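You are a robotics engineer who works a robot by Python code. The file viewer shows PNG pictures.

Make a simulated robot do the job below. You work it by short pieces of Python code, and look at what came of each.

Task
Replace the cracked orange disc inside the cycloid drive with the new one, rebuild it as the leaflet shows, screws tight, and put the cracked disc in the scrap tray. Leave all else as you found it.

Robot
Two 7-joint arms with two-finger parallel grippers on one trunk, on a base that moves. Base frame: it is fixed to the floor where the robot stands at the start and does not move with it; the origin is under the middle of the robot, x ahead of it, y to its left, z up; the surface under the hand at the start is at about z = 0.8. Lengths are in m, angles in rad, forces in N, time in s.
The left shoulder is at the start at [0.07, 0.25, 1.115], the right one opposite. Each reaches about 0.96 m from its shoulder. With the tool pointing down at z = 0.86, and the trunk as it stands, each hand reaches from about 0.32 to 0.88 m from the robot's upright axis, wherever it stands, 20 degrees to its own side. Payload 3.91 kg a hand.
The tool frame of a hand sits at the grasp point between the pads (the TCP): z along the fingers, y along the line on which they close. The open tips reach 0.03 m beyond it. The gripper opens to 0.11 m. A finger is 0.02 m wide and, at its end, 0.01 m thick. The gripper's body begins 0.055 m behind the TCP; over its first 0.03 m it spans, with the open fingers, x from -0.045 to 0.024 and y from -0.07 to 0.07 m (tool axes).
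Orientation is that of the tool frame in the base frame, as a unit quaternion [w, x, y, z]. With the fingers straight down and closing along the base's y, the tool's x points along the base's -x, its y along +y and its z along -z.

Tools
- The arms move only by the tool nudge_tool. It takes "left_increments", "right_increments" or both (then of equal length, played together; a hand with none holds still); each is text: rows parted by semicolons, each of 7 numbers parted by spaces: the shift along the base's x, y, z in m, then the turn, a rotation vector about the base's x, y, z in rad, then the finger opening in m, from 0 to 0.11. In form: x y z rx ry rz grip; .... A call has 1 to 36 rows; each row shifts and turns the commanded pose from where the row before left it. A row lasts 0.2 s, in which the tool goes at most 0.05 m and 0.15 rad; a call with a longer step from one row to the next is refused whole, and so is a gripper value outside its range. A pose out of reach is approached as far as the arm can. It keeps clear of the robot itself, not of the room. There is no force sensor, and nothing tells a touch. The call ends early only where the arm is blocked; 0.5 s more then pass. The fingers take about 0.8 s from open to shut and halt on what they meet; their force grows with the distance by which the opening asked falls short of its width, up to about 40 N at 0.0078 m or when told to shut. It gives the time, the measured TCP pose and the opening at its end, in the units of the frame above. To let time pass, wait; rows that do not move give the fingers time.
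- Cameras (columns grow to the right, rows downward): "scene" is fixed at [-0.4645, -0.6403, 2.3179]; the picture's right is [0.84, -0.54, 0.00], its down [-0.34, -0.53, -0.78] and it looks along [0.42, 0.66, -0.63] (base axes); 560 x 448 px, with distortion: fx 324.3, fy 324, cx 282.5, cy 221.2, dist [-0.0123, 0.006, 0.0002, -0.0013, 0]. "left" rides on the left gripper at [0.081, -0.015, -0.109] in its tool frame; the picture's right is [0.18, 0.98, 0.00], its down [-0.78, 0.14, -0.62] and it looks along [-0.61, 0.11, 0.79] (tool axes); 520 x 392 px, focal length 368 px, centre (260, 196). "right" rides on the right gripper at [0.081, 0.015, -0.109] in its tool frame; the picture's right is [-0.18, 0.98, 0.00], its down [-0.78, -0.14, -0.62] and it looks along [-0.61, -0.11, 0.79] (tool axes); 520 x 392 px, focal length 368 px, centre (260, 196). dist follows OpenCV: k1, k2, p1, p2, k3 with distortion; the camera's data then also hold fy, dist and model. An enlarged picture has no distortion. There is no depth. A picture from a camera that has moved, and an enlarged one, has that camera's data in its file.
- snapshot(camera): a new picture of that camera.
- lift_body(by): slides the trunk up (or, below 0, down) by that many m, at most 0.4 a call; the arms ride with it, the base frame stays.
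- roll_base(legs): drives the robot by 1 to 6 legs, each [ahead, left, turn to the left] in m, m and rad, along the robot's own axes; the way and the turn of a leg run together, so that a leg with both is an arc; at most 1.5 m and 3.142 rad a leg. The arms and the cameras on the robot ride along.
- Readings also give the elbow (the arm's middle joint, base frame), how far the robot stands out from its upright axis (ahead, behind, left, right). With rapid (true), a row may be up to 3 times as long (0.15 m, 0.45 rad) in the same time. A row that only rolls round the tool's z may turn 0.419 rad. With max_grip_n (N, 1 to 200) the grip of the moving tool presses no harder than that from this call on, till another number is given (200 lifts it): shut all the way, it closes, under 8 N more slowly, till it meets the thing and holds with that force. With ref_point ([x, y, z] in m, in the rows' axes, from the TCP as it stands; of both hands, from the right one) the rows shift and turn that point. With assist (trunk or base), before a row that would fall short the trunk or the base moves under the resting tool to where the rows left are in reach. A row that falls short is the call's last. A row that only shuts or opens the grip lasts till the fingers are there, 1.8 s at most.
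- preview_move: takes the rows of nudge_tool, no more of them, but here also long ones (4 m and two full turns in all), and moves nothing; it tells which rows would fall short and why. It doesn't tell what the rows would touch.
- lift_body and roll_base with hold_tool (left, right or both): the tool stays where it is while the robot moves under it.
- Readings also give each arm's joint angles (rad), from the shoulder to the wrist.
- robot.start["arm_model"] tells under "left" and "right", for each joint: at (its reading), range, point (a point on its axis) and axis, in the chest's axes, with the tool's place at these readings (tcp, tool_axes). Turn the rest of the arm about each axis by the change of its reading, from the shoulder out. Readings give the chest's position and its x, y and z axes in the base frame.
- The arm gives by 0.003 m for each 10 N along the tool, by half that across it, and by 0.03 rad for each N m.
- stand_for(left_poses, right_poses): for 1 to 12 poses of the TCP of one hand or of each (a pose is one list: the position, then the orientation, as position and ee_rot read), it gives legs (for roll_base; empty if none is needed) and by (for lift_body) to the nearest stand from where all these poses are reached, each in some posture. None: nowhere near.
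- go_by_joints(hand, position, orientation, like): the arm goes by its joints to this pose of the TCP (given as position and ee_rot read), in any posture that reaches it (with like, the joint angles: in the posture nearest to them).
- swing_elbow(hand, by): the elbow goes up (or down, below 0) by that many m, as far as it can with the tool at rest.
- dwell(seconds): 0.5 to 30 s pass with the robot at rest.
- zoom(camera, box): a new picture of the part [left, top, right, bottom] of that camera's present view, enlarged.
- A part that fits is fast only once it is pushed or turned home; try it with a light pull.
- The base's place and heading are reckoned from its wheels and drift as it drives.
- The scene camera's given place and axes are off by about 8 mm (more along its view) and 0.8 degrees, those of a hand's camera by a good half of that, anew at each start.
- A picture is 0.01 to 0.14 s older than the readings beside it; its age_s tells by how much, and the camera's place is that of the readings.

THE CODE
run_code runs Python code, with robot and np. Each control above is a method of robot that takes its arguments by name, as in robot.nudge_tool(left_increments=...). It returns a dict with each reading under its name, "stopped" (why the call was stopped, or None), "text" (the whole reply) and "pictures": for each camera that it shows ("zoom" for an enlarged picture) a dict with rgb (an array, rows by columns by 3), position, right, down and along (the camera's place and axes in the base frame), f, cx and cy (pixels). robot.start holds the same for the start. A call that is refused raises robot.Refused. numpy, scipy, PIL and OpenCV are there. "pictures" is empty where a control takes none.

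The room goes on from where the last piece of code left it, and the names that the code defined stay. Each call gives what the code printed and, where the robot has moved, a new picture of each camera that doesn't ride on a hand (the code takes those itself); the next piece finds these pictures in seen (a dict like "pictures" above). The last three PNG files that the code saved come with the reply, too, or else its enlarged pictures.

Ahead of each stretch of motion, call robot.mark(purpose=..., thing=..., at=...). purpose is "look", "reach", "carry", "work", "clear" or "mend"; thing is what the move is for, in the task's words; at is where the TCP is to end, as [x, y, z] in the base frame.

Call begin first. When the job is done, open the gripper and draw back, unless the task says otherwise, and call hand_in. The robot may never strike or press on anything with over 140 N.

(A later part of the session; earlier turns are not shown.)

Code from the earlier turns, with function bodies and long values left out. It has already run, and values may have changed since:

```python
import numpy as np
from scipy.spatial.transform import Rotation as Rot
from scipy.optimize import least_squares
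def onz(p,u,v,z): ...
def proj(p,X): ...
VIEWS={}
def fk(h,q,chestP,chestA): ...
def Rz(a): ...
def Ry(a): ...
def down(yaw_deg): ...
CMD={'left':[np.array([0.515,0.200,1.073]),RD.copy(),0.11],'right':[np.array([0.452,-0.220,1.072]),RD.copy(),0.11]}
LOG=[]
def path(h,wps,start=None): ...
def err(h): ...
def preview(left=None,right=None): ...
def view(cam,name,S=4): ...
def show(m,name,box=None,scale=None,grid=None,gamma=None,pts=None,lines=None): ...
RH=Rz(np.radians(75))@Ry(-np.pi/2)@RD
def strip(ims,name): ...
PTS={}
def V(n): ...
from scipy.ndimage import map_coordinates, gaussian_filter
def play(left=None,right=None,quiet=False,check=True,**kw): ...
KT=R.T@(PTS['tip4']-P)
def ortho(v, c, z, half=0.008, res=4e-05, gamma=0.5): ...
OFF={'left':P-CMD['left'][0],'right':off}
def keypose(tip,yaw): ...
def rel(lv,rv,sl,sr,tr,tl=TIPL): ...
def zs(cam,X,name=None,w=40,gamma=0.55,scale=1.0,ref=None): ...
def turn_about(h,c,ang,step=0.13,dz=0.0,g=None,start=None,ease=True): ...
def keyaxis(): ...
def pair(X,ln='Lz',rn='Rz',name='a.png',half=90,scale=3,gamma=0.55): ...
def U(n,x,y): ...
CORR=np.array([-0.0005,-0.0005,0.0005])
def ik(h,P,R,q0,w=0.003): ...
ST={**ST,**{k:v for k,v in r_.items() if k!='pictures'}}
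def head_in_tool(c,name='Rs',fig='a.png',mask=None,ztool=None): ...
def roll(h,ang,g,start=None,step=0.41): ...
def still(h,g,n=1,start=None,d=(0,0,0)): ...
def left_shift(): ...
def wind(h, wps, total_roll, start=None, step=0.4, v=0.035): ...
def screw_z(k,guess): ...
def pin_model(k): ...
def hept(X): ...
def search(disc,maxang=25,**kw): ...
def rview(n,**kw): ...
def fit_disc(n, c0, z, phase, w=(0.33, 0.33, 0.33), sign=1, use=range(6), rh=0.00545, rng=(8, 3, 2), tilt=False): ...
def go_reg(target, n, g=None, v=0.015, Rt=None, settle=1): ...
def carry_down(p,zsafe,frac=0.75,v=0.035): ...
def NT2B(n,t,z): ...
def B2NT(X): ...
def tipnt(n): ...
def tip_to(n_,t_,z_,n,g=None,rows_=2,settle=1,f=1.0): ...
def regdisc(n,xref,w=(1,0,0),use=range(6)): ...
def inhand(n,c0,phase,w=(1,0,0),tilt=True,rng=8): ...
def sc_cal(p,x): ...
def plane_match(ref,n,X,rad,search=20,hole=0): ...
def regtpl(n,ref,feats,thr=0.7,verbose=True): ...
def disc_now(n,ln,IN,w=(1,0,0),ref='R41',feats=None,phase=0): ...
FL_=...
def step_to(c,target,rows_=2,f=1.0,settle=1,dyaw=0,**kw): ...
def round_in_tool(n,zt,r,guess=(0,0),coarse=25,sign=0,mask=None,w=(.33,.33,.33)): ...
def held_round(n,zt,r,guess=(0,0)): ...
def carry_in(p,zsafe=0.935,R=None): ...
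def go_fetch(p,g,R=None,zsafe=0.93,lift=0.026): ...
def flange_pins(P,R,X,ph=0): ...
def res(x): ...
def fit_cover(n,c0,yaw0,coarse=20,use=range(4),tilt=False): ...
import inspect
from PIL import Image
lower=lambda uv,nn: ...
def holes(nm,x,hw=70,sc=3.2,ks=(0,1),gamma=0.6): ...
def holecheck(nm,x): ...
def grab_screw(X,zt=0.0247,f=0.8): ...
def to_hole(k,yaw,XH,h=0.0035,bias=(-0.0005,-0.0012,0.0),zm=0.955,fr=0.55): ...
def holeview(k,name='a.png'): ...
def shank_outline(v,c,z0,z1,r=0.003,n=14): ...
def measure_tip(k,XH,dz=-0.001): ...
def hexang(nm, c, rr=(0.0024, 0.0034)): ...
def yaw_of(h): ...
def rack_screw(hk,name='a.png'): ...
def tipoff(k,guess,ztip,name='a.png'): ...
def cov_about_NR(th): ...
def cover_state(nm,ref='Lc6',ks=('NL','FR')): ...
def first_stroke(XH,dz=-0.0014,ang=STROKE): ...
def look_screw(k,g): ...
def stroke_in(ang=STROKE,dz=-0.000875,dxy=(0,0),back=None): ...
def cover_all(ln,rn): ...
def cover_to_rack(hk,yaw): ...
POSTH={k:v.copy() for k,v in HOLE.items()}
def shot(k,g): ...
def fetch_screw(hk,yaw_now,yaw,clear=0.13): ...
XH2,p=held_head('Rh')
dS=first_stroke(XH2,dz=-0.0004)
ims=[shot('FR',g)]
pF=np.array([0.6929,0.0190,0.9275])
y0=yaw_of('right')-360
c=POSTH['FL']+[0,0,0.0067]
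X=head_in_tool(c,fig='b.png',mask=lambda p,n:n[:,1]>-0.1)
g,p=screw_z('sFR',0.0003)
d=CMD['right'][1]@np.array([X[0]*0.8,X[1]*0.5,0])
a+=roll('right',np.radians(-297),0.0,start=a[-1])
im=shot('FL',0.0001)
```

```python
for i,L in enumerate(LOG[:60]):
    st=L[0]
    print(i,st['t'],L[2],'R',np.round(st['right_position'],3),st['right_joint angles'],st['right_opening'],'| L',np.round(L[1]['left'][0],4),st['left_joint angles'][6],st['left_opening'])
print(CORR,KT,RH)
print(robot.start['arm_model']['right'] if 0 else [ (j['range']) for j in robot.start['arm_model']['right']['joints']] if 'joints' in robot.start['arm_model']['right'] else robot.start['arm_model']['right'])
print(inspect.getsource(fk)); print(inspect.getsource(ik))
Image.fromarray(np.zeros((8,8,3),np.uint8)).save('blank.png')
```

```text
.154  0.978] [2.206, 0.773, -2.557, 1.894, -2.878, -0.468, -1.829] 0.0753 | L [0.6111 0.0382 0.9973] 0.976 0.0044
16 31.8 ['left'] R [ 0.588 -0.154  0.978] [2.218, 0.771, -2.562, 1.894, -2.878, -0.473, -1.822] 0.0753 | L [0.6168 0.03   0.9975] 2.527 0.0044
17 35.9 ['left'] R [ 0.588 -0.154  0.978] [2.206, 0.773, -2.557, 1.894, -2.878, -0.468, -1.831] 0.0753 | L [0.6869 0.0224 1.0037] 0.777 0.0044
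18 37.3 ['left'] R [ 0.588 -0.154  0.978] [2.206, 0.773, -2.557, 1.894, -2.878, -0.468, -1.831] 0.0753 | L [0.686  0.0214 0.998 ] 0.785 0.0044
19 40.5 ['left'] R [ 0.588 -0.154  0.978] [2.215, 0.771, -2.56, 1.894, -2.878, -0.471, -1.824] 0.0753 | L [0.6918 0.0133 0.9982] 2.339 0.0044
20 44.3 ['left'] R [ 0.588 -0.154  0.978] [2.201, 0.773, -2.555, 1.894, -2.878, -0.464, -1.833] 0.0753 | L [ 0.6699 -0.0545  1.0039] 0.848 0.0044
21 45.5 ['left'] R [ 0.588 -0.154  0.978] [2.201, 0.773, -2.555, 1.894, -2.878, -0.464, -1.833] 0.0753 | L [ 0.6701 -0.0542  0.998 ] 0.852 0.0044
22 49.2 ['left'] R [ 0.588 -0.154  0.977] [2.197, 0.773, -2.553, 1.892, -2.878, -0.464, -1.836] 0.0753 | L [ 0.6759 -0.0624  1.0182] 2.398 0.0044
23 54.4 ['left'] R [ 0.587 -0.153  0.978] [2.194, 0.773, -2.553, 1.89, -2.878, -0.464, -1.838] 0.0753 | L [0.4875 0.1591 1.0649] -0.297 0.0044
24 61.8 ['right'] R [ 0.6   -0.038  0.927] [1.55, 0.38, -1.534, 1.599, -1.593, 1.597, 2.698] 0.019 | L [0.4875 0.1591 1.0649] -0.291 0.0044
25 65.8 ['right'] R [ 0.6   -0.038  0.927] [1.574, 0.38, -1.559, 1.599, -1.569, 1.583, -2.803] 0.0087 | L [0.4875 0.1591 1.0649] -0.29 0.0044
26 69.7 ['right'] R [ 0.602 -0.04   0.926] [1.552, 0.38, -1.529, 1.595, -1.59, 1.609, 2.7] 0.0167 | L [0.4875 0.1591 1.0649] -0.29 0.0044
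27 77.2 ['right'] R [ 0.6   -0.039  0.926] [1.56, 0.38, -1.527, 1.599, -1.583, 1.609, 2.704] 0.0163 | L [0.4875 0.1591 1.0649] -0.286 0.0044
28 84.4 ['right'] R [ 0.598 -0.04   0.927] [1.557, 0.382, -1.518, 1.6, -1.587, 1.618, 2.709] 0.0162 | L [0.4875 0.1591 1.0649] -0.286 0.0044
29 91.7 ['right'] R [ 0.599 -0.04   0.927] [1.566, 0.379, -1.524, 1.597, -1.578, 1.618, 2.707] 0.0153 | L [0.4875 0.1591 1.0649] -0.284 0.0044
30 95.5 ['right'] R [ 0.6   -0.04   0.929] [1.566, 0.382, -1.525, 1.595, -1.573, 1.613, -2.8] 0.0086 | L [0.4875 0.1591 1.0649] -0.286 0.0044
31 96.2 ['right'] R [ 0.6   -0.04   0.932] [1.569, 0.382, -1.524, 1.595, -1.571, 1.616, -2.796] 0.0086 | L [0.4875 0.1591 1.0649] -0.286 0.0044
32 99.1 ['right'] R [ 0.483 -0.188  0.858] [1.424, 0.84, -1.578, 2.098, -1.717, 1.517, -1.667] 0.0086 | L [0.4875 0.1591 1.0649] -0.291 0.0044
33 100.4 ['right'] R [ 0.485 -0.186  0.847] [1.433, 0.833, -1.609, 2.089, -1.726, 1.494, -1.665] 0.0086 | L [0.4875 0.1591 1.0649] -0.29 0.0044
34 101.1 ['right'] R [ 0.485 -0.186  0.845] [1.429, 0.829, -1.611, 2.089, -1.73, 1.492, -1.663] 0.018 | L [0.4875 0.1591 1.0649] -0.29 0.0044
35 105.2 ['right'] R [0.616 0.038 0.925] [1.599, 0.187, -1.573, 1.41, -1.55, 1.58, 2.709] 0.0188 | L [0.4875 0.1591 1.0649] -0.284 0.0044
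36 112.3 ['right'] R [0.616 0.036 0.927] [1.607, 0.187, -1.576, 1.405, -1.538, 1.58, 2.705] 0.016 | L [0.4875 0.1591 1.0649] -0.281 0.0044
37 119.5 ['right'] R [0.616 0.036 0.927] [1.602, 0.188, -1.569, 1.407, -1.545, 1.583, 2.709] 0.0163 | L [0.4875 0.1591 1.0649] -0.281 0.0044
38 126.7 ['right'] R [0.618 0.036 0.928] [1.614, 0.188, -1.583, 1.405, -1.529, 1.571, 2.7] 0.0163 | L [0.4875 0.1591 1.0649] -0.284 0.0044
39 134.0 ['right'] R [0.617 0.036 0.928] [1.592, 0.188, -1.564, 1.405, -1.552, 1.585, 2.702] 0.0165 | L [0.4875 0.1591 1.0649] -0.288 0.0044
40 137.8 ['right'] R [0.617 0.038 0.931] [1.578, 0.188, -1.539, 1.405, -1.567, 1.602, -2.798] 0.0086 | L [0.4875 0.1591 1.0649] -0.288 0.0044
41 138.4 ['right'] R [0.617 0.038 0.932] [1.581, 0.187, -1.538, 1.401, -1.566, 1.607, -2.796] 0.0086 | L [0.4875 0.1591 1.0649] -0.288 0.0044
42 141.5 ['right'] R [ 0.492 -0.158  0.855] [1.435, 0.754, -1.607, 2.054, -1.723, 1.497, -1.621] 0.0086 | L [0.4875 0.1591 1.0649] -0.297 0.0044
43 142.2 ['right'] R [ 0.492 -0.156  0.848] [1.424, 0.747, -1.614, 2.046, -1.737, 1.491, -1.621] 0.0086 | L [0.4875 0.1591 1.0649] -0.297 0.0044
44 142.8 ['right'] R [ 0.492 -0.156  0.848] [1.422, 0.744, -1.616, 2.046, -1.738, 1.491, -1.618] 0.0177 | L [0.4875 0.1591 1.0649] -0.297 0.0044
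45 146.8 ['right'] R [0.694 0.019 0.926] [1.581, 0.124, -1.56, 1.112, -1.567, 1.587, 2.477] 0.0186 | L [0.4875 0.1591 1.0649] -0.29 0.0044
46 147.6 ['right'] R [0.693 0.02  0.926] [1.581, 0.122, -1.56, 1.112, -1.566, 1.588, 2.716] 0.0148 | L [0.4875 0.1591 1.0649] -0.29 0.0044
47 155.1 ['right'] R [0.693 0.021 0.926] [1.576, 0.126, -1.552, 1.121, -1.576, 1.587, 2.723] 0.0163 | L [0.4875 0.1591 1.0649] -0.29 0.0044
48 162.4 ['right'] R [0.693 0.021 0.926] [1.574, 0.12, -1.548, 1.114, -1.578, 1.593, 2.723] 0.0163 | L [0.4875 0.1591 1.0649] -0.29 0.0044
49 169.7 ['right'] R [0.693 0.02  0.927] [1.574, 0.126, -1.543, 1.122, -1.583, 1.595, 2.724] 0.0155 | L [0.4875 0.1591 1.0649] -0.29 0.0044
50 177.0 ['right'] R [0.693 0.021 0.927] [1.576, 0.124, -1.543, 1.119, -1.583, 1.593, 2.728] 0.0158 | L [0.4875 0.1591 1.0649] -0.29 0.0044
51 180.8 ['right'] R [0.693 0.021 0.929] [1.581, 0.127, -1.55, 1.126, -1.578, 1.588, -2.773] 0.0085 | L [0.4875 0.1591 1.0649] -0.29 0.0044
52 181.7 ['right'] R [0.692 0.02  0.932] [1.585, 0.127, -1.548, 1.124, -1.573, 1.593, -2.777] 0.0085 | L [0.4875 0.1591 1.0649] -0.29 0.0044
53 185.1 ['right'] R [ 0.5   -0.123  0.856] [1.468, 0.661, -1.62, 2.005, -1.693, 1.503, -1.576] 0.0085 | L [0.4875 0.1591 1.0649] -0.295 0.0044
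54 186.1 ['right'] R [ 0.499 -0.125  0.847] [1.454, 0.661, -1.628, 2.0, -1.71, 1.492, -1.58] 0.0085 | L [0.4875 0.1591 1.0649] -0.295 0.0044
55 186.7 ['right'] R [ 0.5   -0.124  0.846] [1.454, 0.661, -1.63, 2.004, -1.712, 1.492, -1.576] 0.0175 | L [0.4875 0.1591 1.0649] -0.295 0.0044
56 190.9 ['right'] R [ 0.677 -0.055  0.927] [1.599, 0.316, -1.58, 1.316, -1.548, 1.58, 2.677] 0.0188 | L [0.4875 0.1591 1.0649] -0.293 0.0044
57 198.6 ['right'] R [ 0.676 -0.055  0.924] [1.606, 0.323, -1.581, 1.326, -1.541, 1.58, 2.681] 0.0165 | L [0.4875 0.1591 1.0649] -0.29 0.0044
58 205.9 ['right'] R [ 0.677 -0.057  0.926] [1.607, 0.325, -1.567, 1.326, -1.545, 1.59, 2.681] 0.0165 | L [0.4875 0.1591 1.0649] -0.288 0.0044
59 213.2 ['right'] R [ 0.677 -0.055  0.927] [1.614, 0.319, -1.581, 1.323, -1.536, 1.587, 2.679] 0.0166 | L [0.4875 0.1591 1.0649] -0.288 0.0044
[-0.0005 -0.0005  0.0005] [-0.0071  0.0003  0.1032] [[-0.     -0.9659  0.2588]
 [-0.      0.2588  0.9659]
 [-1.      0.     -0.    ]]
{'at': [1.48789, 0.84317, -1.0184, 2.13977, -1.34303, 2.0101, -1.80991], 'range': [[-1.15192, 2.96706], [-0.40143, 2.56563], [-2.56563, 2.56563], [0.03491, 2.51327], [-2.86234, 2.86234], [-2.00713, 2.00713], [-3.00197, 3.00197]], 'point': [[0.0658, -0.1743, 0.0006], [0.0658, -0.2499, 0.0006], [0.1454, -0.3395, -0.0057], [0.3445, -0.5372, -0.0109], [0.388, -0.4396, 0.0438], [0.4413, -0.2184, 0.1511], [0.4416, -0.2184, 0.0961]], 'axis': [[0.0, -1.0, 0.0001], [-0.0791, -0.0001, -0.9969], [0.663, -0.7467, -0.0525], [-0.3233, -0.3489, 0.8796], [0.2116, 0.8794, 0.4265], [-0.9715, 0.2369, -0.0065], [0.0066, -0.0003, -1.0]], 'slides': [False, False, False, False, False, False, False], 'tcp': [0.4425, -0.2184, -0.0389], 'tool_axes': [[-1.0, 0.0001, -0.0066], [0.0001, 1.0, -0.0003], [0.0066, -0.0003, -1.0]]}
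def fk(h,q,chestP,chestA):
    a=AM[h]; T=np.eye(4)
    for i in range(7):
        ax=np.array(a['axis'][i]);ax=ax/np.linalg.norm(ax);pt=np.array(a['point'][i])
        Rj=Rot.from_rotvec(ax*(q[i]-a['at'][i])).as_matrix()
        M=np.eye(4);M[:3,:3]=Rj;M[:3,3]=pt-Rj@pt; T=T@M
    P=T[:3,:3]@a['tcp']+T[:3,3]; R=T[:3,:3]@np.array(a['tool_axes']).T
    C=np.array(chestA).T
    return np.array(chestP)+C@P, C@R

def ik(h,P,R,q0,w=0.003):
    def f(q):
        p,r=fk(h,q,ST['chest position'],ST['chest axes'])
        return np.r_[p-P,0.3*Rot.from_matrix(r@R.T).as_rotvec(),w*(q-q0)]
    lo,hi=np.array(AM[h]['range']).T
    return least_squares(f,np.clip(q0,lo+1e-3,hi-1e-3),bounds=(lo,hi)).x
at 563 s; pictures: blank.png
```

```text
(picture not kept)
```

```python
for i,L in enumerate(LOG[:16]):
    st=L[0]
    print(i,st['t'],L[2],'R',np.round(st['right_position'],3),st['right_joint angles'],st['right_opening'],'| L',np.round(L[1]['left'][0],4),st['left_joint angles'],st['left_opening'])
print(LOG[15][1]['right'])
q=np.array(ST['right_joint angles']); print(q)
def tiltR(az,t): return Rz(np.radians(az))@Ry(np.radians(-t))@down(0)
print(tiltR(80,58))
def track(h,poses,q0):
    q=np.array(q0); out=[]
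    for P,R,g in poses:
        q=ik(h,P,R,q); p,r=fk(h,q,ST['chest position'],ST['chest axes']); out.append(np.r_[q,np.linalg.norm(p-P)*1000])
    return np.array(out)
np.set_printoptions(linewidth=150)
PS=np.array([0.5875,-0.1545,0.9776])
rws=path('right',[dict(d=(0,0,0.03),n=1),dict(p=PS,R=tiltR(80,58)),dict(p=(0.559,-0.059,0.980),R=RH)])
print(np.round(track('right',rws,q),2))
Image.fromarray(np.zeros((8,8,3),np.uint8)).save('blank.png')
```

```text
0 3.0 ['left', 'right'] R [ 0.453 -0.45   0.902] [1.26, 1.449, -1.293, 2.068, -1.62, 1.564, -2.005] 0.0395 | L [ 0.56 -0.03  1.11] [1.827, 0.215, -1.412, 1.497, 1.81, -1.792, 1.068] 0.1098
1 4.3 ['right'] R [ 0.454 -0.451  0.843] [1.157, 1.436, -1.347, 2.042, -1.702, 1.426, -2.005] 0.0219 | L [ 0.56 -0.03  1.11] [1.826, 0.215, -1.412, 1.496, 1.81, -1.792, 1.068] 0.1098
2 5.5 ['right'] R [ 0.455 -0.452  0.831] [1.143, 1.431, -1.356, 2.039, -1.726, 1.412, -2.0] 0.0043 | L [ 0.56 -0.03  1.11] [1.826, 0.215, -1.414, 1.496, 1.81, -1.792, 1.068] 0.1098
3 6.4 ['right'] R [ 0.454 -0.447  0.872] [1.218, 1.438, -1.339, 2.063, -1.674, 1.491, -1.991] 0.0043 | L [ 0.56 -0.03  1.11] [1.822, 0.216, -1.415, 1.501, 1.806, -1.787, 1.068] 0.1098
4 11.0 ['right'] R [ 0.559 -0.059  0.98 ] [1.62, 0.864, -2.016, 1.977, -2.152, -0.429, -2.733] 0.0043 | L [ 0.56 -0.03  1.11] [1.826, 0.216, -1.426, 1.506, 1.808, -1.778, 1.072] 0.1098
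5 12.0 ['left'] R [ 0.559 -0.059  0.98 ] [1.62, 0.866, -2.016, 1.977, -2.152, -0.428, -2.733] 0.0043 | L [ 0.5603 -0.029   1.052 ] [1.744, 0.236, -1.464, 1.567, 1.74, -1.716, 1.093] 0.0245
6 13.4 ['left'] R [ 0.559 -0.06   0.98 ] [1.62, 0.866, -2.014, 1.979, -2.15, -0.426, -2.733] 0.0043 | L [ 0.5604 -0.0286  1.052 ] [1.742, 0.237, -1.464, 1.571, 1.737, -1.716, 1.096] 0.0044
7 15.7 ['right'] R [ 0.588 -0.154  0.978] [2.211, 0.766, -2.571, 1.894, -2.854, -0.469, -1.854] 0.0753 | L [ 0.5604 -0.0286  1.052 ] [1.744, 0.237, -1.464, 1.571, 1.737, -1.716, 1.094] 0.0044
8 16.9 ['left'] R [ 0.587 -0.155  0.978] [2.215, 0.766, -2.573, 1.894, -2.852, -0.471, -1.852] 0.0753 | L [ 0.5939 -0.0373  1.0044] [1.688, 0.201, -1.522, 1.471, 1.674, -1.651, 1.059] 0.0044
9 18.4 ['left'] R [ 0.588 -0.155  0.978] [2.215, 0.766, -2.571, 1.894, -2.852, -0.471, -1.852] 0.0753 | L [ 0.593  -0.0372  0.9976] [1.681, 0.209, -1.525, 1.491, 1.662, -1.639, 1.072] 0.0044
10 20.1 ['left'] R [ 0.587 -0.155  0.978] [2.218, 0.764, -2.573, 1.895, -2.852, -0.471, -1.85] 0.0753 | L [ 0.5933 -0.0408  0.9976] [1.695, 0.197, -1.543, 1.473, 1.681, -1.632, 1.588] 0.0044
11 22.6 ['left'] R [ 0.587 -0.155  0.978] [2.204, 0.766, -2.569, 1.894, -2.852, -0.468, -1.859] 0.0753 | L [ 0.5987 -0.0453  0.9978] [1.705, 0.18, -1.569, 1.442, 1.696, -1.611, 2.621] 0.0044
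12 26.6 ['left'] R [ 0.588 -0.154  0.978] [2.206, 0.773, -2.557, 1.894, -2.878, -0.468, -1.829] 0.0753 | L [0.6095 0.0392 1.0038] [1.663, 0.363, -1.489, 1.546, 1.655, -1.688, 0.981] 0.0044
13 27.0 ['left'] R [ 0.588 -0.154  0.978] [2.206, 0.773, -2.557, 1.894, -2.878, -0.468, -1.829] 0.0753 | L [0.6117 0.039  1.0022] [1.66, 0.363, -1.491, 1.541, 1.651, -1.686, 0.974] 0.0044
14 27.7 ['left'] R [ 0.588 -0.154  0.978] [2.206, 0.773, -2.557, 1.894, -2.878, -0.468, -1.829] 0.0753 | L [0.6116 0.0378 1.0022] [1.66, 0.358, -1.491, 1.536, 1.649, -1.686, 0.976] 0.0044
15 28.7 ['left'] R [ 0.588 -0.154  0.978] [2.206, 0.773, -2.557, 1.894, -2.878, -0.468, -1.829] 0.0753 | L [0.6111 0.0382 0.9973] [1.653, 0.358, -1.492, 1.539, 1.644, -1.682, 0.976] 0.0044
[array([ 0.5903, -0.1565,  0.9767]), array([[-0.1028, -0.9777,  0.1829],
       [-0.5083,  0.2097,  0.8352],
       [-0.855 , -0.0071, -0.5186]]), array(0.0753)]
[ 1.445  0.11  -1.325  1.122 -1.789  1.714  2.679]
[[-0.092  -0.9848  0.1473]
 [-0.5219  0.1736  0.8352]
 [-0.848   0.     -0.5299]]
[[ 1.49  0.1  -1.31  1.1  -1.77  1.75  2.66  0.  ]
 [ 1.46  0.16 -1.28  1.18 -1.75  1.72  2.68  0.01]
 [ 1.41  0.28 -1.21  1.33 -1.72  1.66  2.71  0.01]
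 [ 1.35  0.38 -1.15  1.46 -1.69  1.58  2.73  0.01]
 [ 1.29  0.48 -1.08  1.57 -1.66  1.5   2.72  0.01]
 [ 1.21  0.57 -1.02  1.66 -1.61  1.42  2.7   0.01]
 [ 1.13  0.66 -0.94  1.73 -1.55  1.33  2.66  0.01]
 [ 1.04  0.74 -0.87  1.79 -1.48  1.24  2.6   0.01]
 [ 0.94  0.81 -0.78  1.84 -1.39  1.15  2.52  0.01]
 [ 0.89  0.84 -0.74  1.86 -1.34  1.11  2.48  0.  ]
 [ 0.85  0.83 -0.72  1.88 -1.33  1.06  2.47  0.  ]
 [ 0.79  0.81 -0.69  1.91 -1.32  0.95  2.45  0.  ]
 [ 0.72  0.78 -0.67  1.94 -1.32  0.85  2.43  0.  ]
 [ 0.66  0.73 -0.64  1.96 -1.31  0.76  2.39  0.  ]
 [ 0.59  0.67 -0.62  1.97 -1.3   0.68  2.33  0.  ]
 [ 0.56  0.64 -0.61  1.98 -1.29  0.64  2.3   0.  ]]
at 563 s; pictures: blank.png
```

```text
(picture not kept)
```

```python
PS=np.array([0.590,-0.160,0.980]); RS=tiltR(78,56)
robot.mark(purpose='clear',thing='screw',at=list(PS))
a=still('right',0.022,1)
a+=path('right',[dict(d=(0,0,0.03),n=1),dict(p=PS,R=RS,g=0.09)],start=a[-1])
preview(right=a)
play(right=a)
print(ST['right_elbow'])
HOLE=dict((k,v.copy()) for k,v in POSTH.items())
view('left','Lc21'); regtpl('Lc21','L15',FL_)
for k in ['sNR','sNL','sFL','sFR']: screw_z(k,0.0003)
view('right','R99'); 
ims=[]
for k in ['NL','FR','FL','NR']:
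    c=POSTH[k]+[0,0,0.006]; zs('left',c,'Lh'+k); v=V('Lh'+k); cc=onz(v,*(proj(v,c)+left_shift()),c[2]); ims.append(ortho(v,cc,c[2]-0.0003,half=0.006,res=0.00003,gamma=0.45))
strip(ims,'a.png'); show('R99','b.png',gamma=0.7)
```

```text
every row is in reach
t=565.9 right pos [ 0.589  -0.158   0.9785] err mm [-1.   2.  -1.5] rot [-0.0038 -0.0014  0.0015] open 0.0898 q [0.901, 0.853, -0.747, 1.88, -1.386, 1.121, 2.536]
[0.2923, -0.5457, 0.9555]
Lc21 corr [ 0.02 -0.3  -0.2   0.18 -0.01 -0.11] [('bNR', 0.96, 0.1, -0.1), ('bNL', 0.97, -0.0, 0.1)]
sNR rise mm 0.29 lateral [0.05 0.02] q 0.14
sNL rise mm 0.18 lateral [0.11 0.07] q 0.15
sFL rise mm 0.24 lateral [0.07 0.06] q 0.15
sFR rise mm 0.30 lateral [0.11 0.07] q 0.10
at 566 s; pictures: scene, a.png, b.png
```

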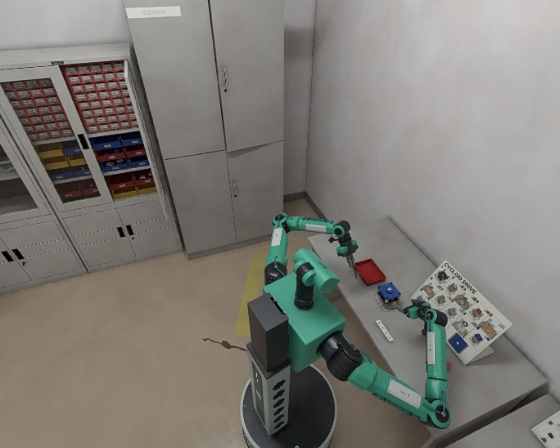

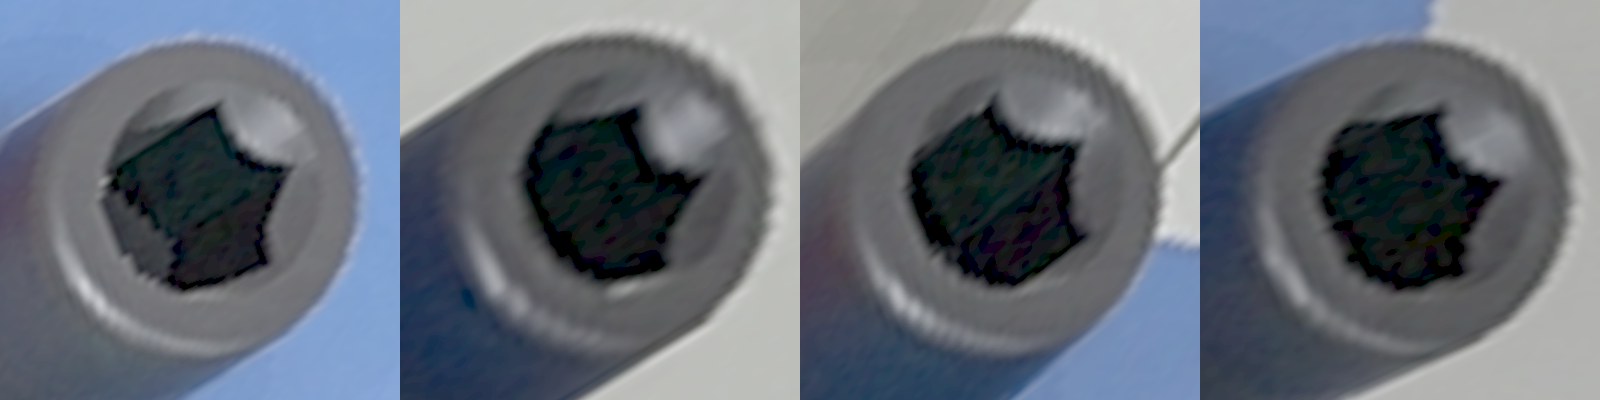

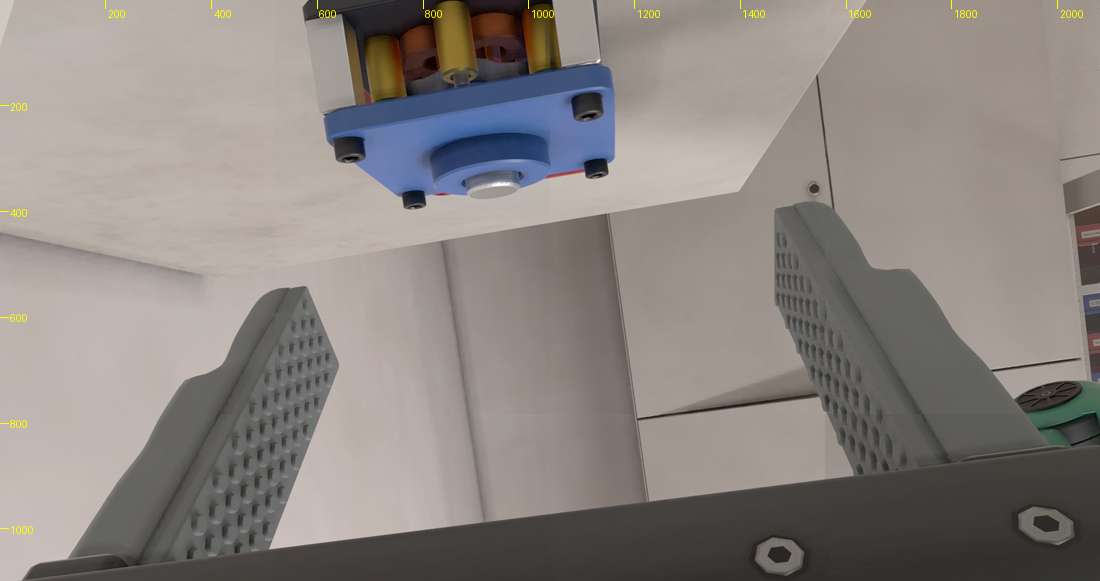

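```python
HEX={'NL':47.,'FR':41.,'FL':3.,'NR':38.}
p,R=keypose(PTS['sNL']+[0,0,0.003]+CORR,HEX['NL']-60)
robot.mark(purpose='reach',thing='near left screw with the hex key',at=list(p+OFF['left']))
rws=path('left',[dict(p=p+[0,0,0.014],R=R,w=0.14),dict(p=p,n=2,ease=False),dict(n=1)])
print(np.array([P+R_@KT for P,R_,g in rws]).round(3))
play(left=rws)
pair(PTS['sNL']+[0,0,0.002],half=80,scale=4.5)
```

```text
[[0.501 0.098 0.975]
 [0.516 0.091 0.968]
 [0.531 0.084 0.961]
 [0.545 0.077 0.954]
 [0.558 0.071 0.948]
 [0.571 0.065 0.941]
 [0.582 0.059 0.935]
 [0.593 0.053 0.929]
 [0.603 0.047 0.924]
 [0.613 0.041 0.919]
 [0.617 0.037 0.916]
 [0.617 0.037 0.909]
 [0.617 0.037 0.902]
 [0.617 0.037 0.902]]
t=568.9 left pos [0.6082 0.0386 1.0065] err mm [-1.9  0.   1. ] rot [ 0.002  -0.0002 -0.0017] open 0.0044 q [1.707, 0.363, -1.532, 1.541, 1.693, -1.66, 0.958]
at 569 s; pictures: scene, a.png
```

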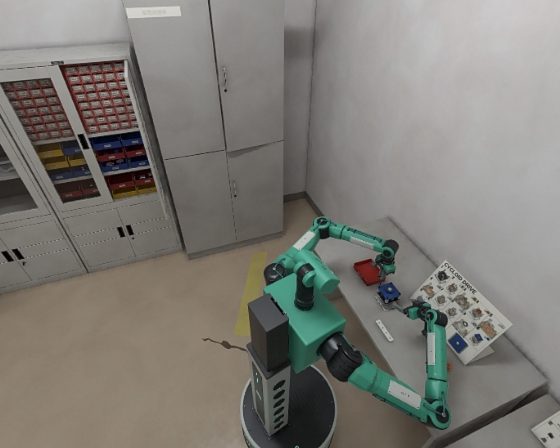

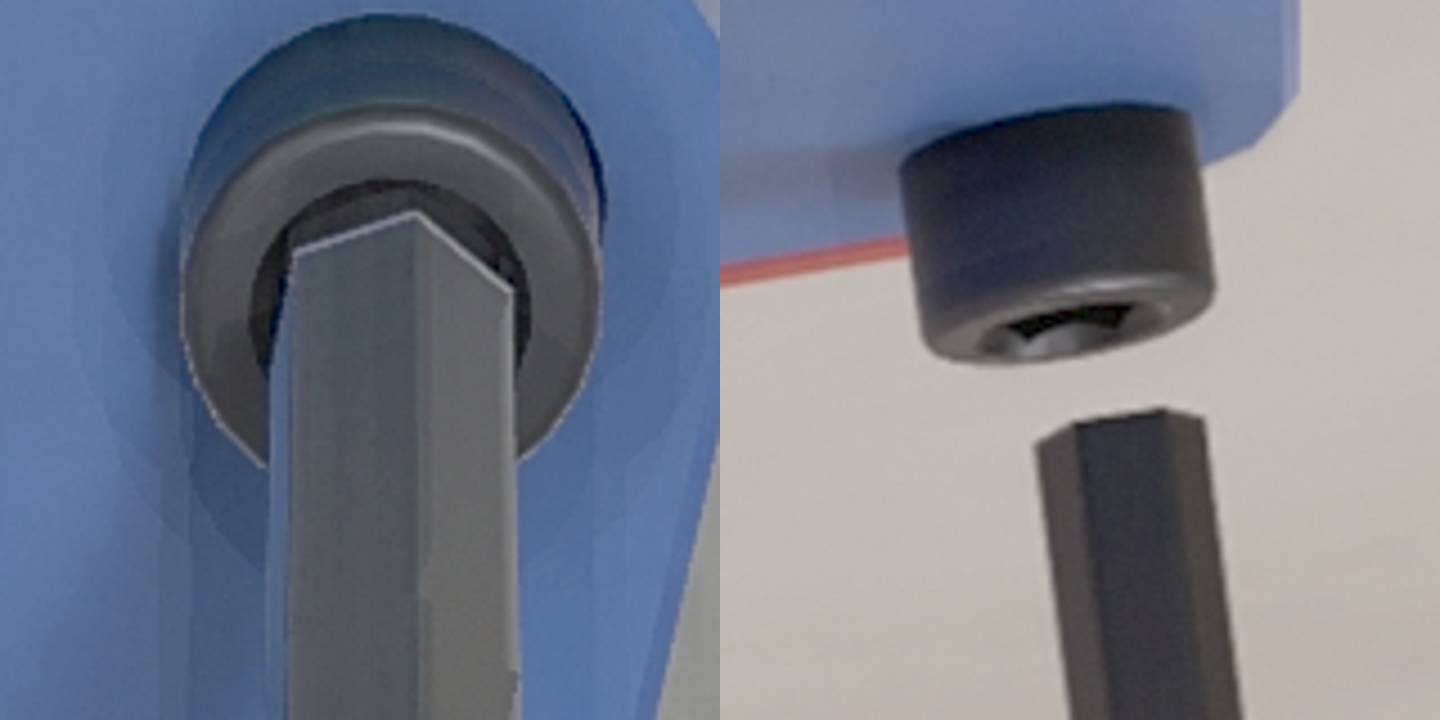

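```python
d=rel('Lz','Rz',U('Lz',392,305),U('Rz',1068,318),U('Rz',1119,432),U('Lz',395,335))
Image.fromarray(np.zeros((8,8,3),np.uint8)).save('blank.png')
```

```text
screw [0.6172 0.0375 0.8993] tip [0.6162 0.0375 0.9033] screw-tip mm [ 1.0423 -0.0869 -3.9534] miss 0.5226329868233413 0.42329873845926663
at 569 s; pictures: blank.png
```

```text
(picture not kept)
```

```python
def seat2(name,d,f=0.95):
    robot.mark(purpose='work',thing='screw %s: seat the hex key and tighten'%name,at=list(CMD['left'][0]+OFF['left']+d+[0,0,-0.004]))
    play(left=path('left',[dict(d=(f*d[0],f*d[1],d[2]+0.0012),n=1),dict(n=1),dict(d=(0,0,-0.0012-0.0042),n=3,ease=False),dict(n=1)]))
    pair(PTS[name]+[0,0,0.002],half=80,scale=4.5)
z_hover=ST['left_position'][2]
zs('right',np.r_[PTS['sNL'][:2],0.9473],'Rl0')
seat2('sNL',d)
zs('right',np.r_[PTS['sNL'][:2],0.9473],'Rl1')
strip([show(n,None,(160,96,360,296),scale=3,gamma=0.6) for n in('Rl0','Rl1')],'b.png'); print(z_hover-ST['left_position'][2])
```

```text
t=570.2 left pos [0.6107 0.0389 0.9994] err mm [-0.4  0.4  2.1] rot [ 0.004  -0.0005 -0.0017] open 0.0044 q [1.696, 0.361, -1.538, 1.539, 1.681, -1.653, 0.956]
0.007099999999999995
at 570 s; pictures: scene, a.png, b.png
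```

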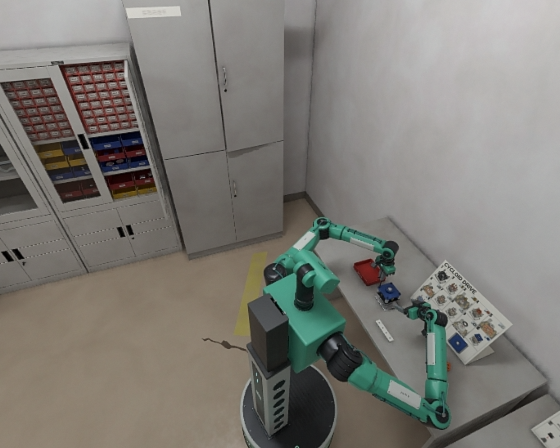

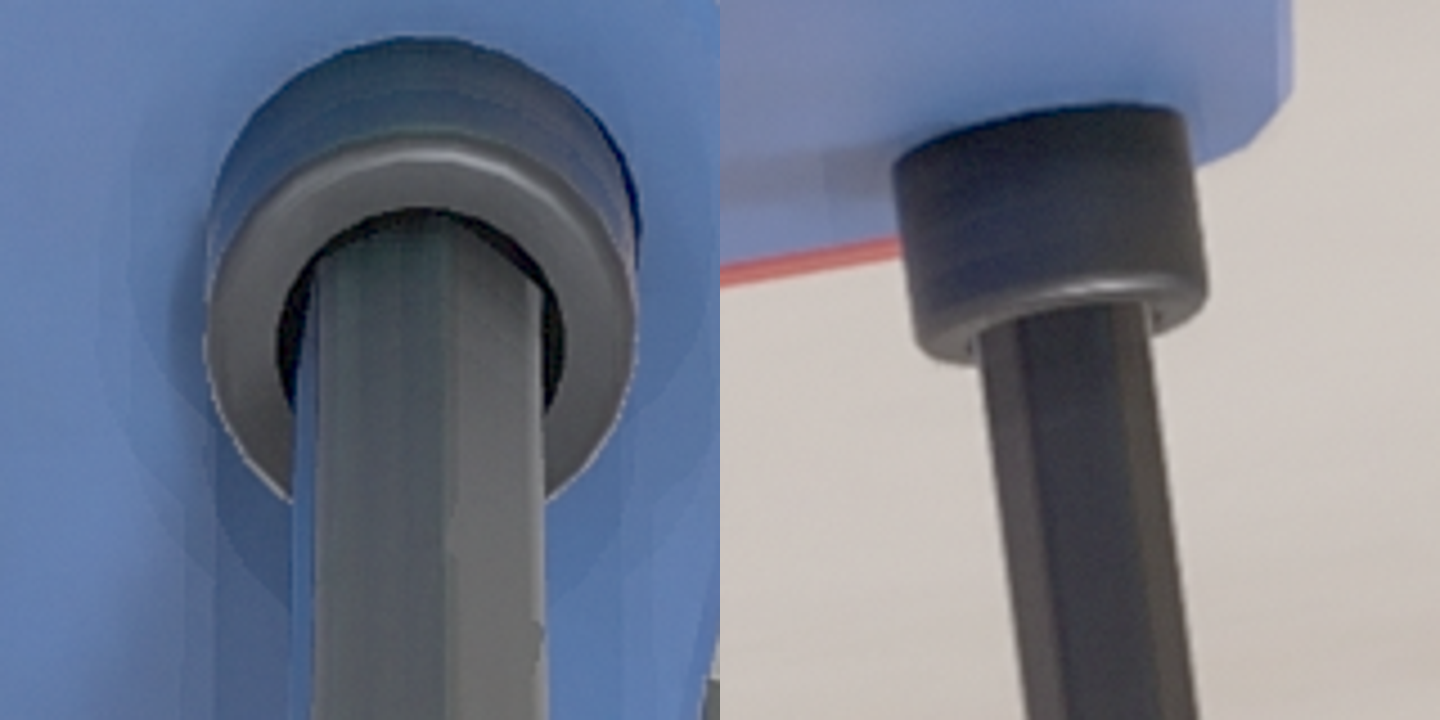

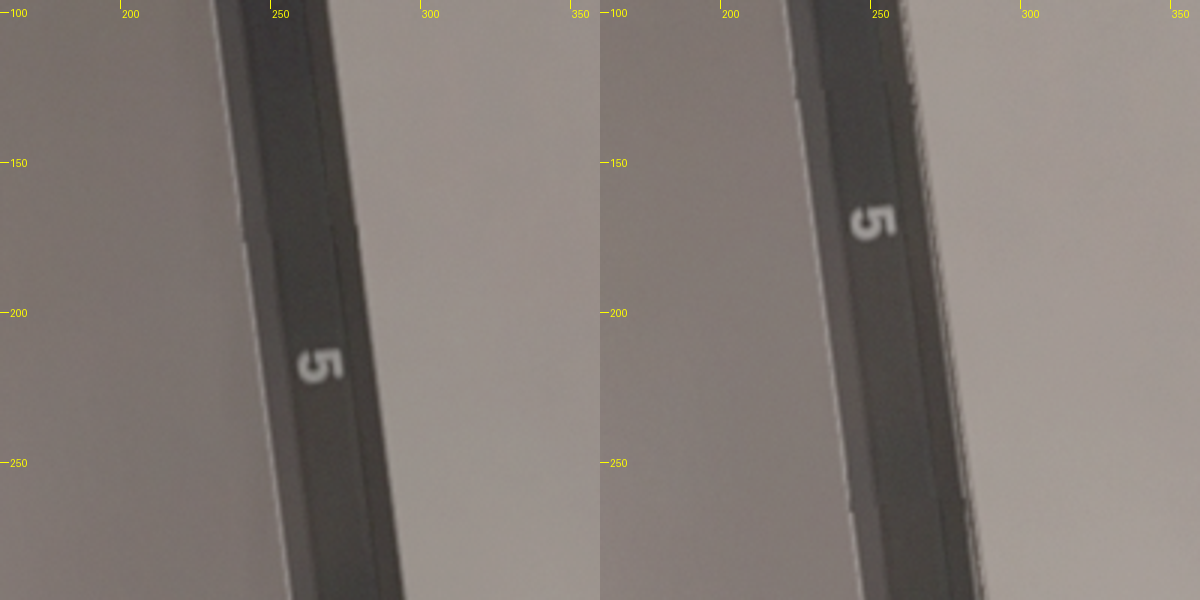

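```python
def tighten(steps,emax=0.02,omax=0.0049,tot=0):
    c=keyaxis()
    for s in steps:
        play(left=turn_about('left',c,-np.radians(s),step=0.14,dz=-s/360*0.001,ease=False),quiet=True,check=False); tot+=s
        e=err('left'); print('turned',tot,'t',ST['t'],'err',np.round(e[0],1),np.round(e[1],4),'open',ST['left_opening'])
        if e[1][2]>emax or ST['left_opening']>omax: break
    return tot
tot=tighten([15,15,15,15])
pair(PTS['sNL']+[0,0,0.002],half=80,scale=4.5)
view('left','Lk0'); show('Lk0','b.png',box=(600,200,1500,1100),gamma=0.6)
```

```text
turned 15 t 571.1 err [-0.7  0.3  2.4] [-0.0005 -0.0019  0.006 ] open 0.0044
turned 30 t 571.9 err [-1.8  0.7  2.1] [ 0.003  -0.0033  0.0114] open 0.0044
turned 45 t 572.6 err [-1.4 -0.6  1.4] [ 0.0045 -0.0002  0.0107] open 0.0045
turned 60 t 573.5 err [-1.   0.3  2. ] [ 0.0008 -0.0056  0.0143] open 0.0045
at 573 s; pictures: scene, a.png, b.png
```

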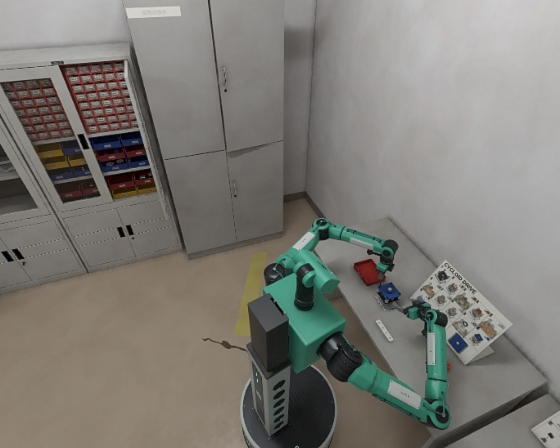

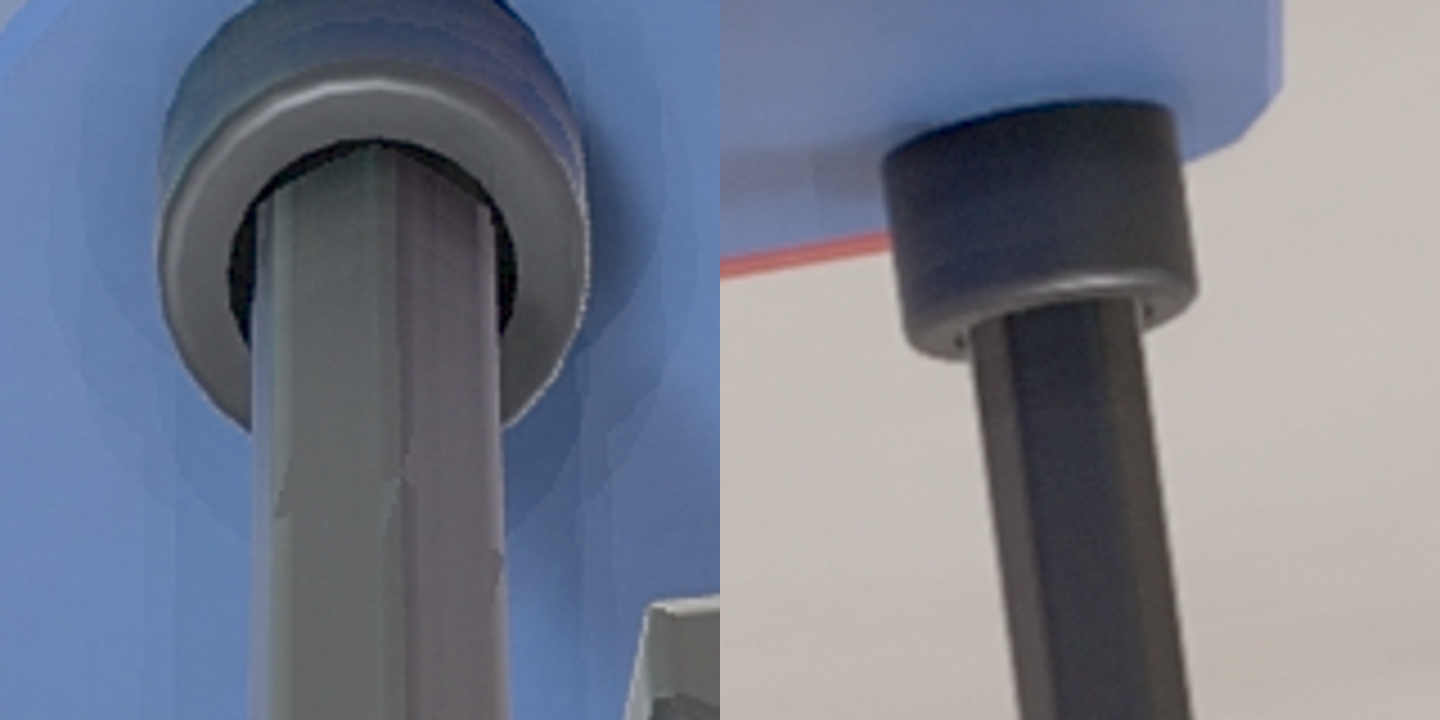

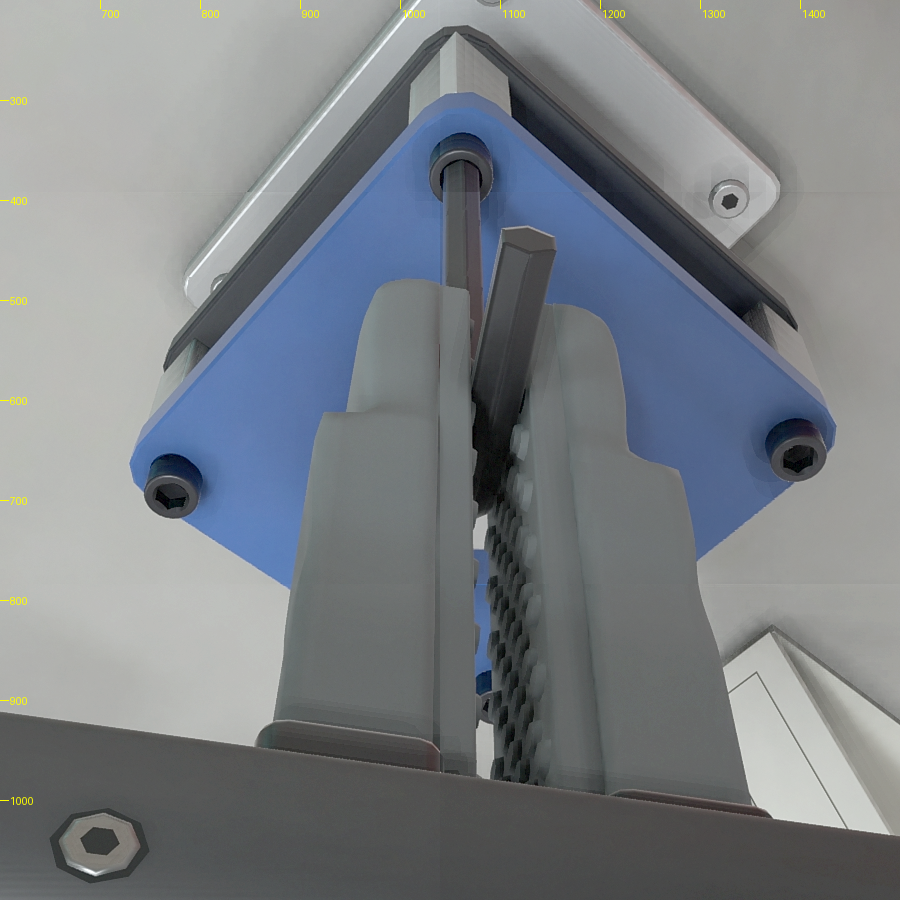

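```python
tot=tighten([15,15],tot=tot)
pair(PTS['sNL']+[0,0,0.002],half=80,scale=4.5,gamma=0.45)
```

```text
turned 75 t 574.3 err [-1.2 -0.7  2.2] [ 0.0029 -0.0056  0.0132] open 0.0045
turned 90 t 575.0 err [-0.   1.   1.9] [-0.0006 -0.0056  0.0143] open 0.0045
at 575 s; pictures: scene, a.png
```

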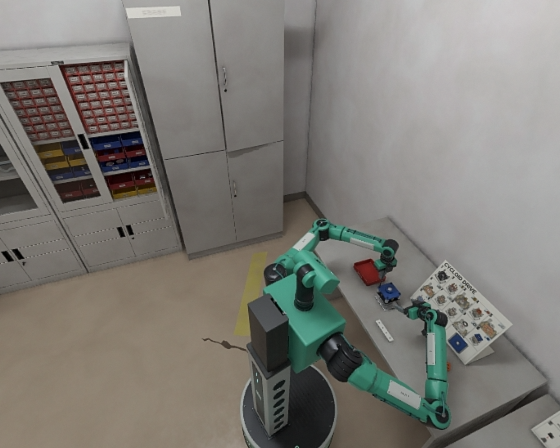

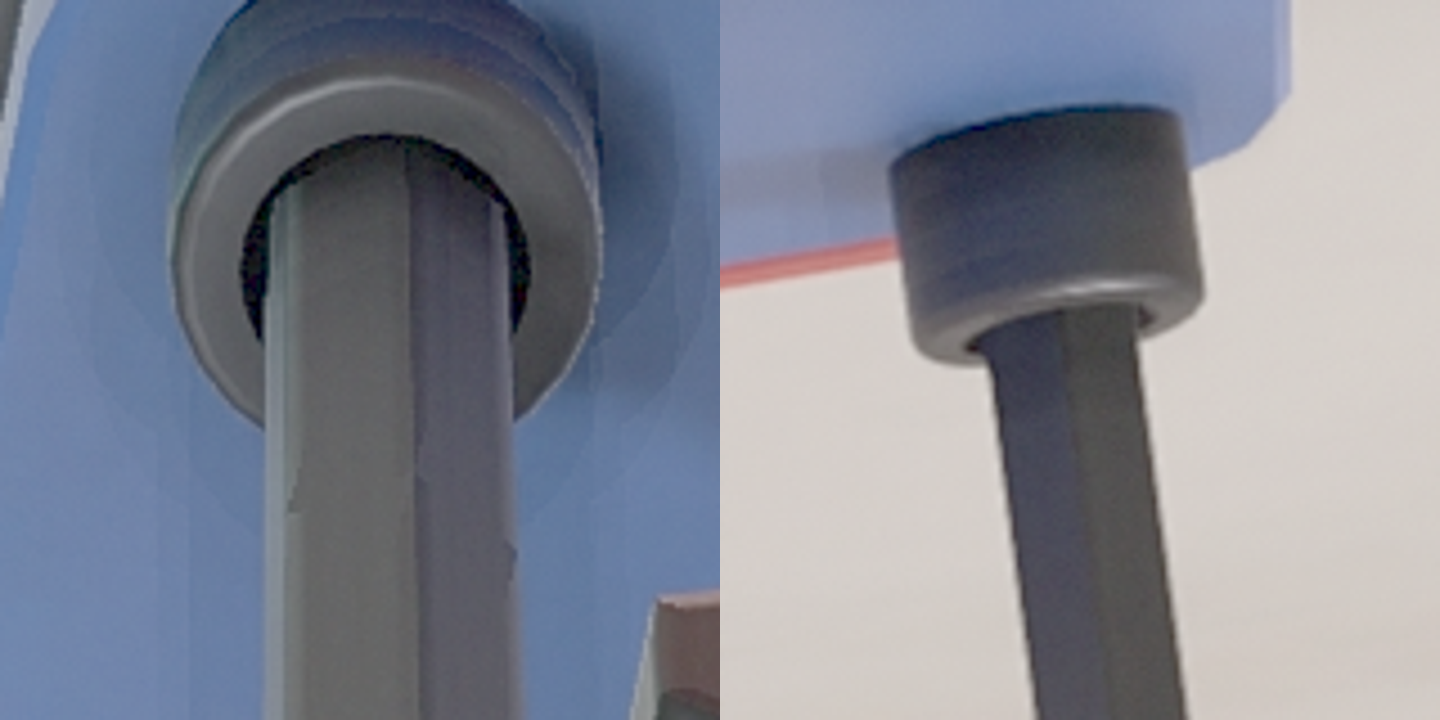

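```python
def enh(n,X,half,scale,lo=0,hi=110):
    v=V(n); u,w=proj(v,X); a=VIEWS[n]['rgb'].astype(np.float32)
    a=np.clip((a-lo)/(hi-lo),0,1)**0.6*255
    return Image.fromarray(a.astype(np.uint8)).crop((int(u-half),int(w-half),int(u+half),int(w+half))).resize((2*half*scale,2*half*scale),Image.LANCZOS)
acc=[]
for i in range(6):
    zs('left',PTS['sNL'],'Lz'); acc.append(VIEWS['Lz']['rgb'].astype(np.float32))
VIEWS['Lz']['rgb']=np.mean(acc,0)
a=enh('Lz',PTS['sNL'],55,8,hi=70)
b=enh('Lk0',PTS['sNL'],37,12,hi=70)
strip([b,a],'a.png')
for i in (9,10,11,15,16,18,19,21,22):
    L=LOG[i]; st=L[0]; R_=Rot.from_quat(np.roll(st['left_ee_rot'],-1)).as_matrix(); print(i,np.round(Rot.from_matrix(R_@L[1]['left'][1].T).as_rotvec(),4),st['left_opening'])
```

```text
9 [-0.005  -0.0095 -0.0018] 0.0044
10 [ 0.      0.     -0.0036] 0.0044
11 [ 0.0003  0.0028 -0.0007] 0.0044
15 [0.0026 0.0058 0.0042] 0.0044
16 [ 0.0003  0.0028 -0.0035] 0.0044
18 [ 0.0038 -0.0024  0.0022] 0.0044
19 [ 0.0022 -0.0059  0.0021] 0.0044
21 [-0.006   0.0006  0.0002] 0.0044
22 [0.0003 0.0028 0.0021] 0.0044
at 575 s; pictures: a.png
```

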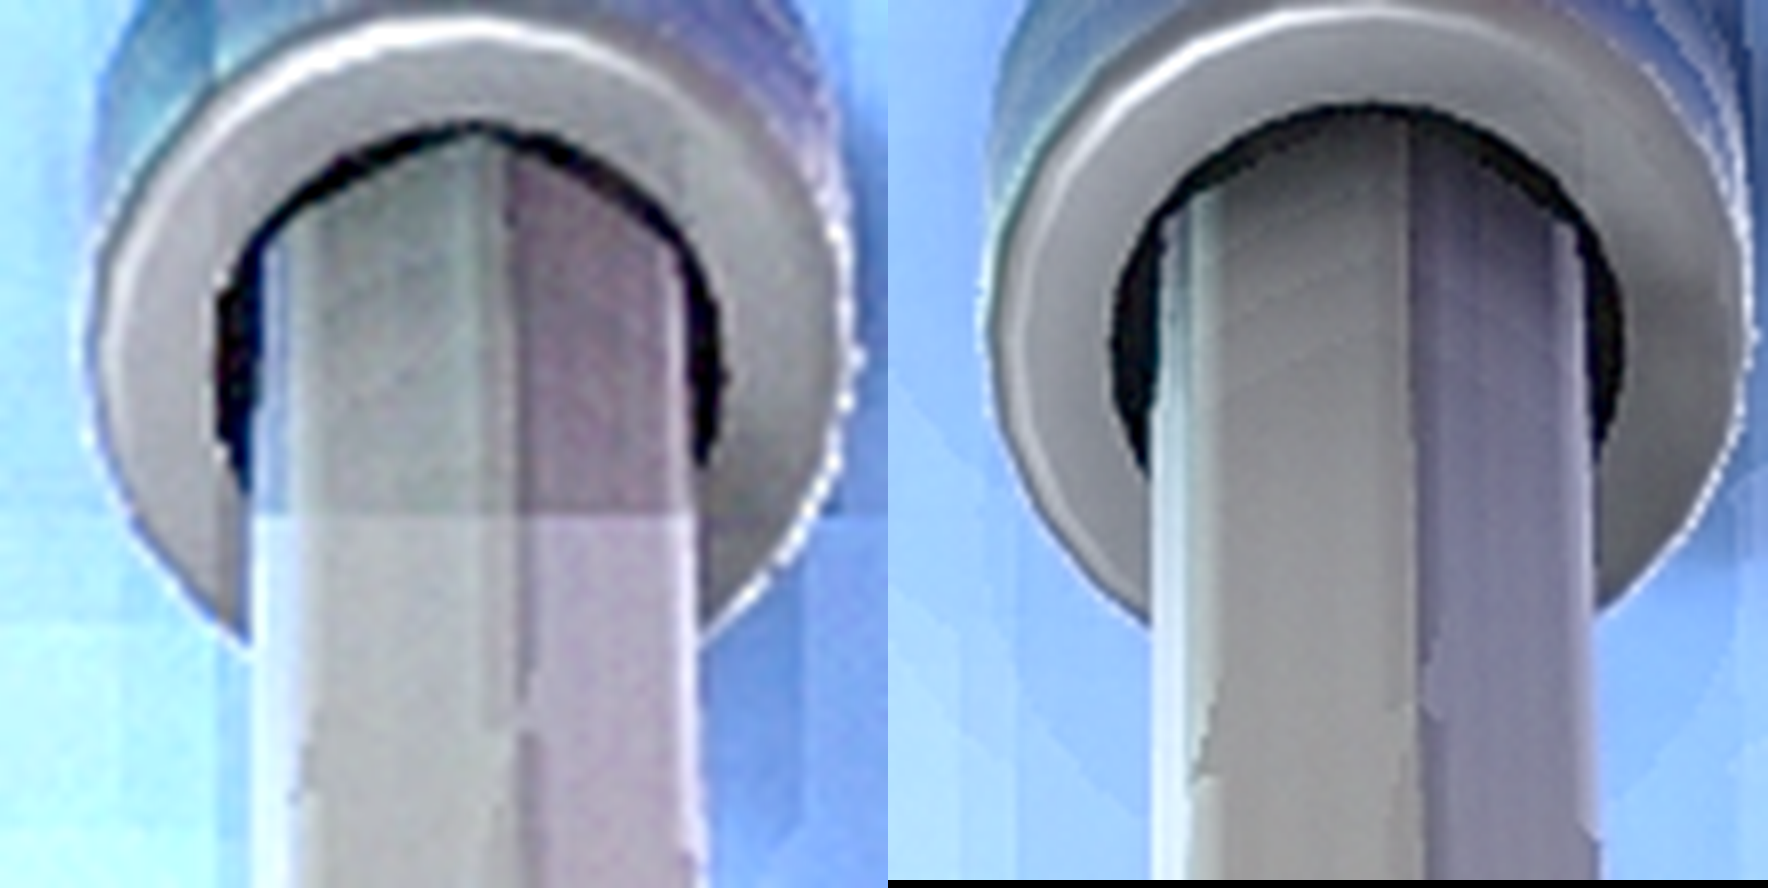

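```python
def avgzoom(cam,box,n=5):
    ps=[robot.zoom(camera=cam,box=box)['pictures']['zoom'] for i in range(n)]
    return np.mean([p['rgb'].astype(np.float32) for p in ps],0)
view('right','R100')
def subshift(a,b,box,mask=None):
    x0,y0,x1,y1=box; ga,gb=[gaussian_filter(VIEWS[n]['rgb'].astype(np.float32).mean(2),0.8) for n in(a,b)]
    yy,xx=np.mgrid[y0:y1,x0:x1].astype(float); T=ga[y0:y1,x0:x1]
    from scipy.ndimage import map_coordinates as mc
    def f(x): return (mc(gb,[yy+x[1],xx+x[0]],order=3,prefilter=False)*x[2]+x[3]-mc(ga,[yy,xx],order=3,prefilter=False)).ravel()
    best=min((least_squares(f,[dx,dy,1,0]) for dx in(-1,1) for dy in(-1,1)),key=lambda s:s.cost); return best.x[:2],np.sqrt(2*best.cost/T.size)
v=V('R99'); u=proj(v,PTS['sNL']); print(u)
bx=(int(u[0])-60,int(u[1])-70,int(u[0])+60,int(u[1])+30)
strip([show(n,None,bx,scale=7,gamma=0.5,grid=10) for n in('R99','R100')],'a.png')
```

```text
[1132.2583  332.0136]
at 575 s; pictures: a.png
```

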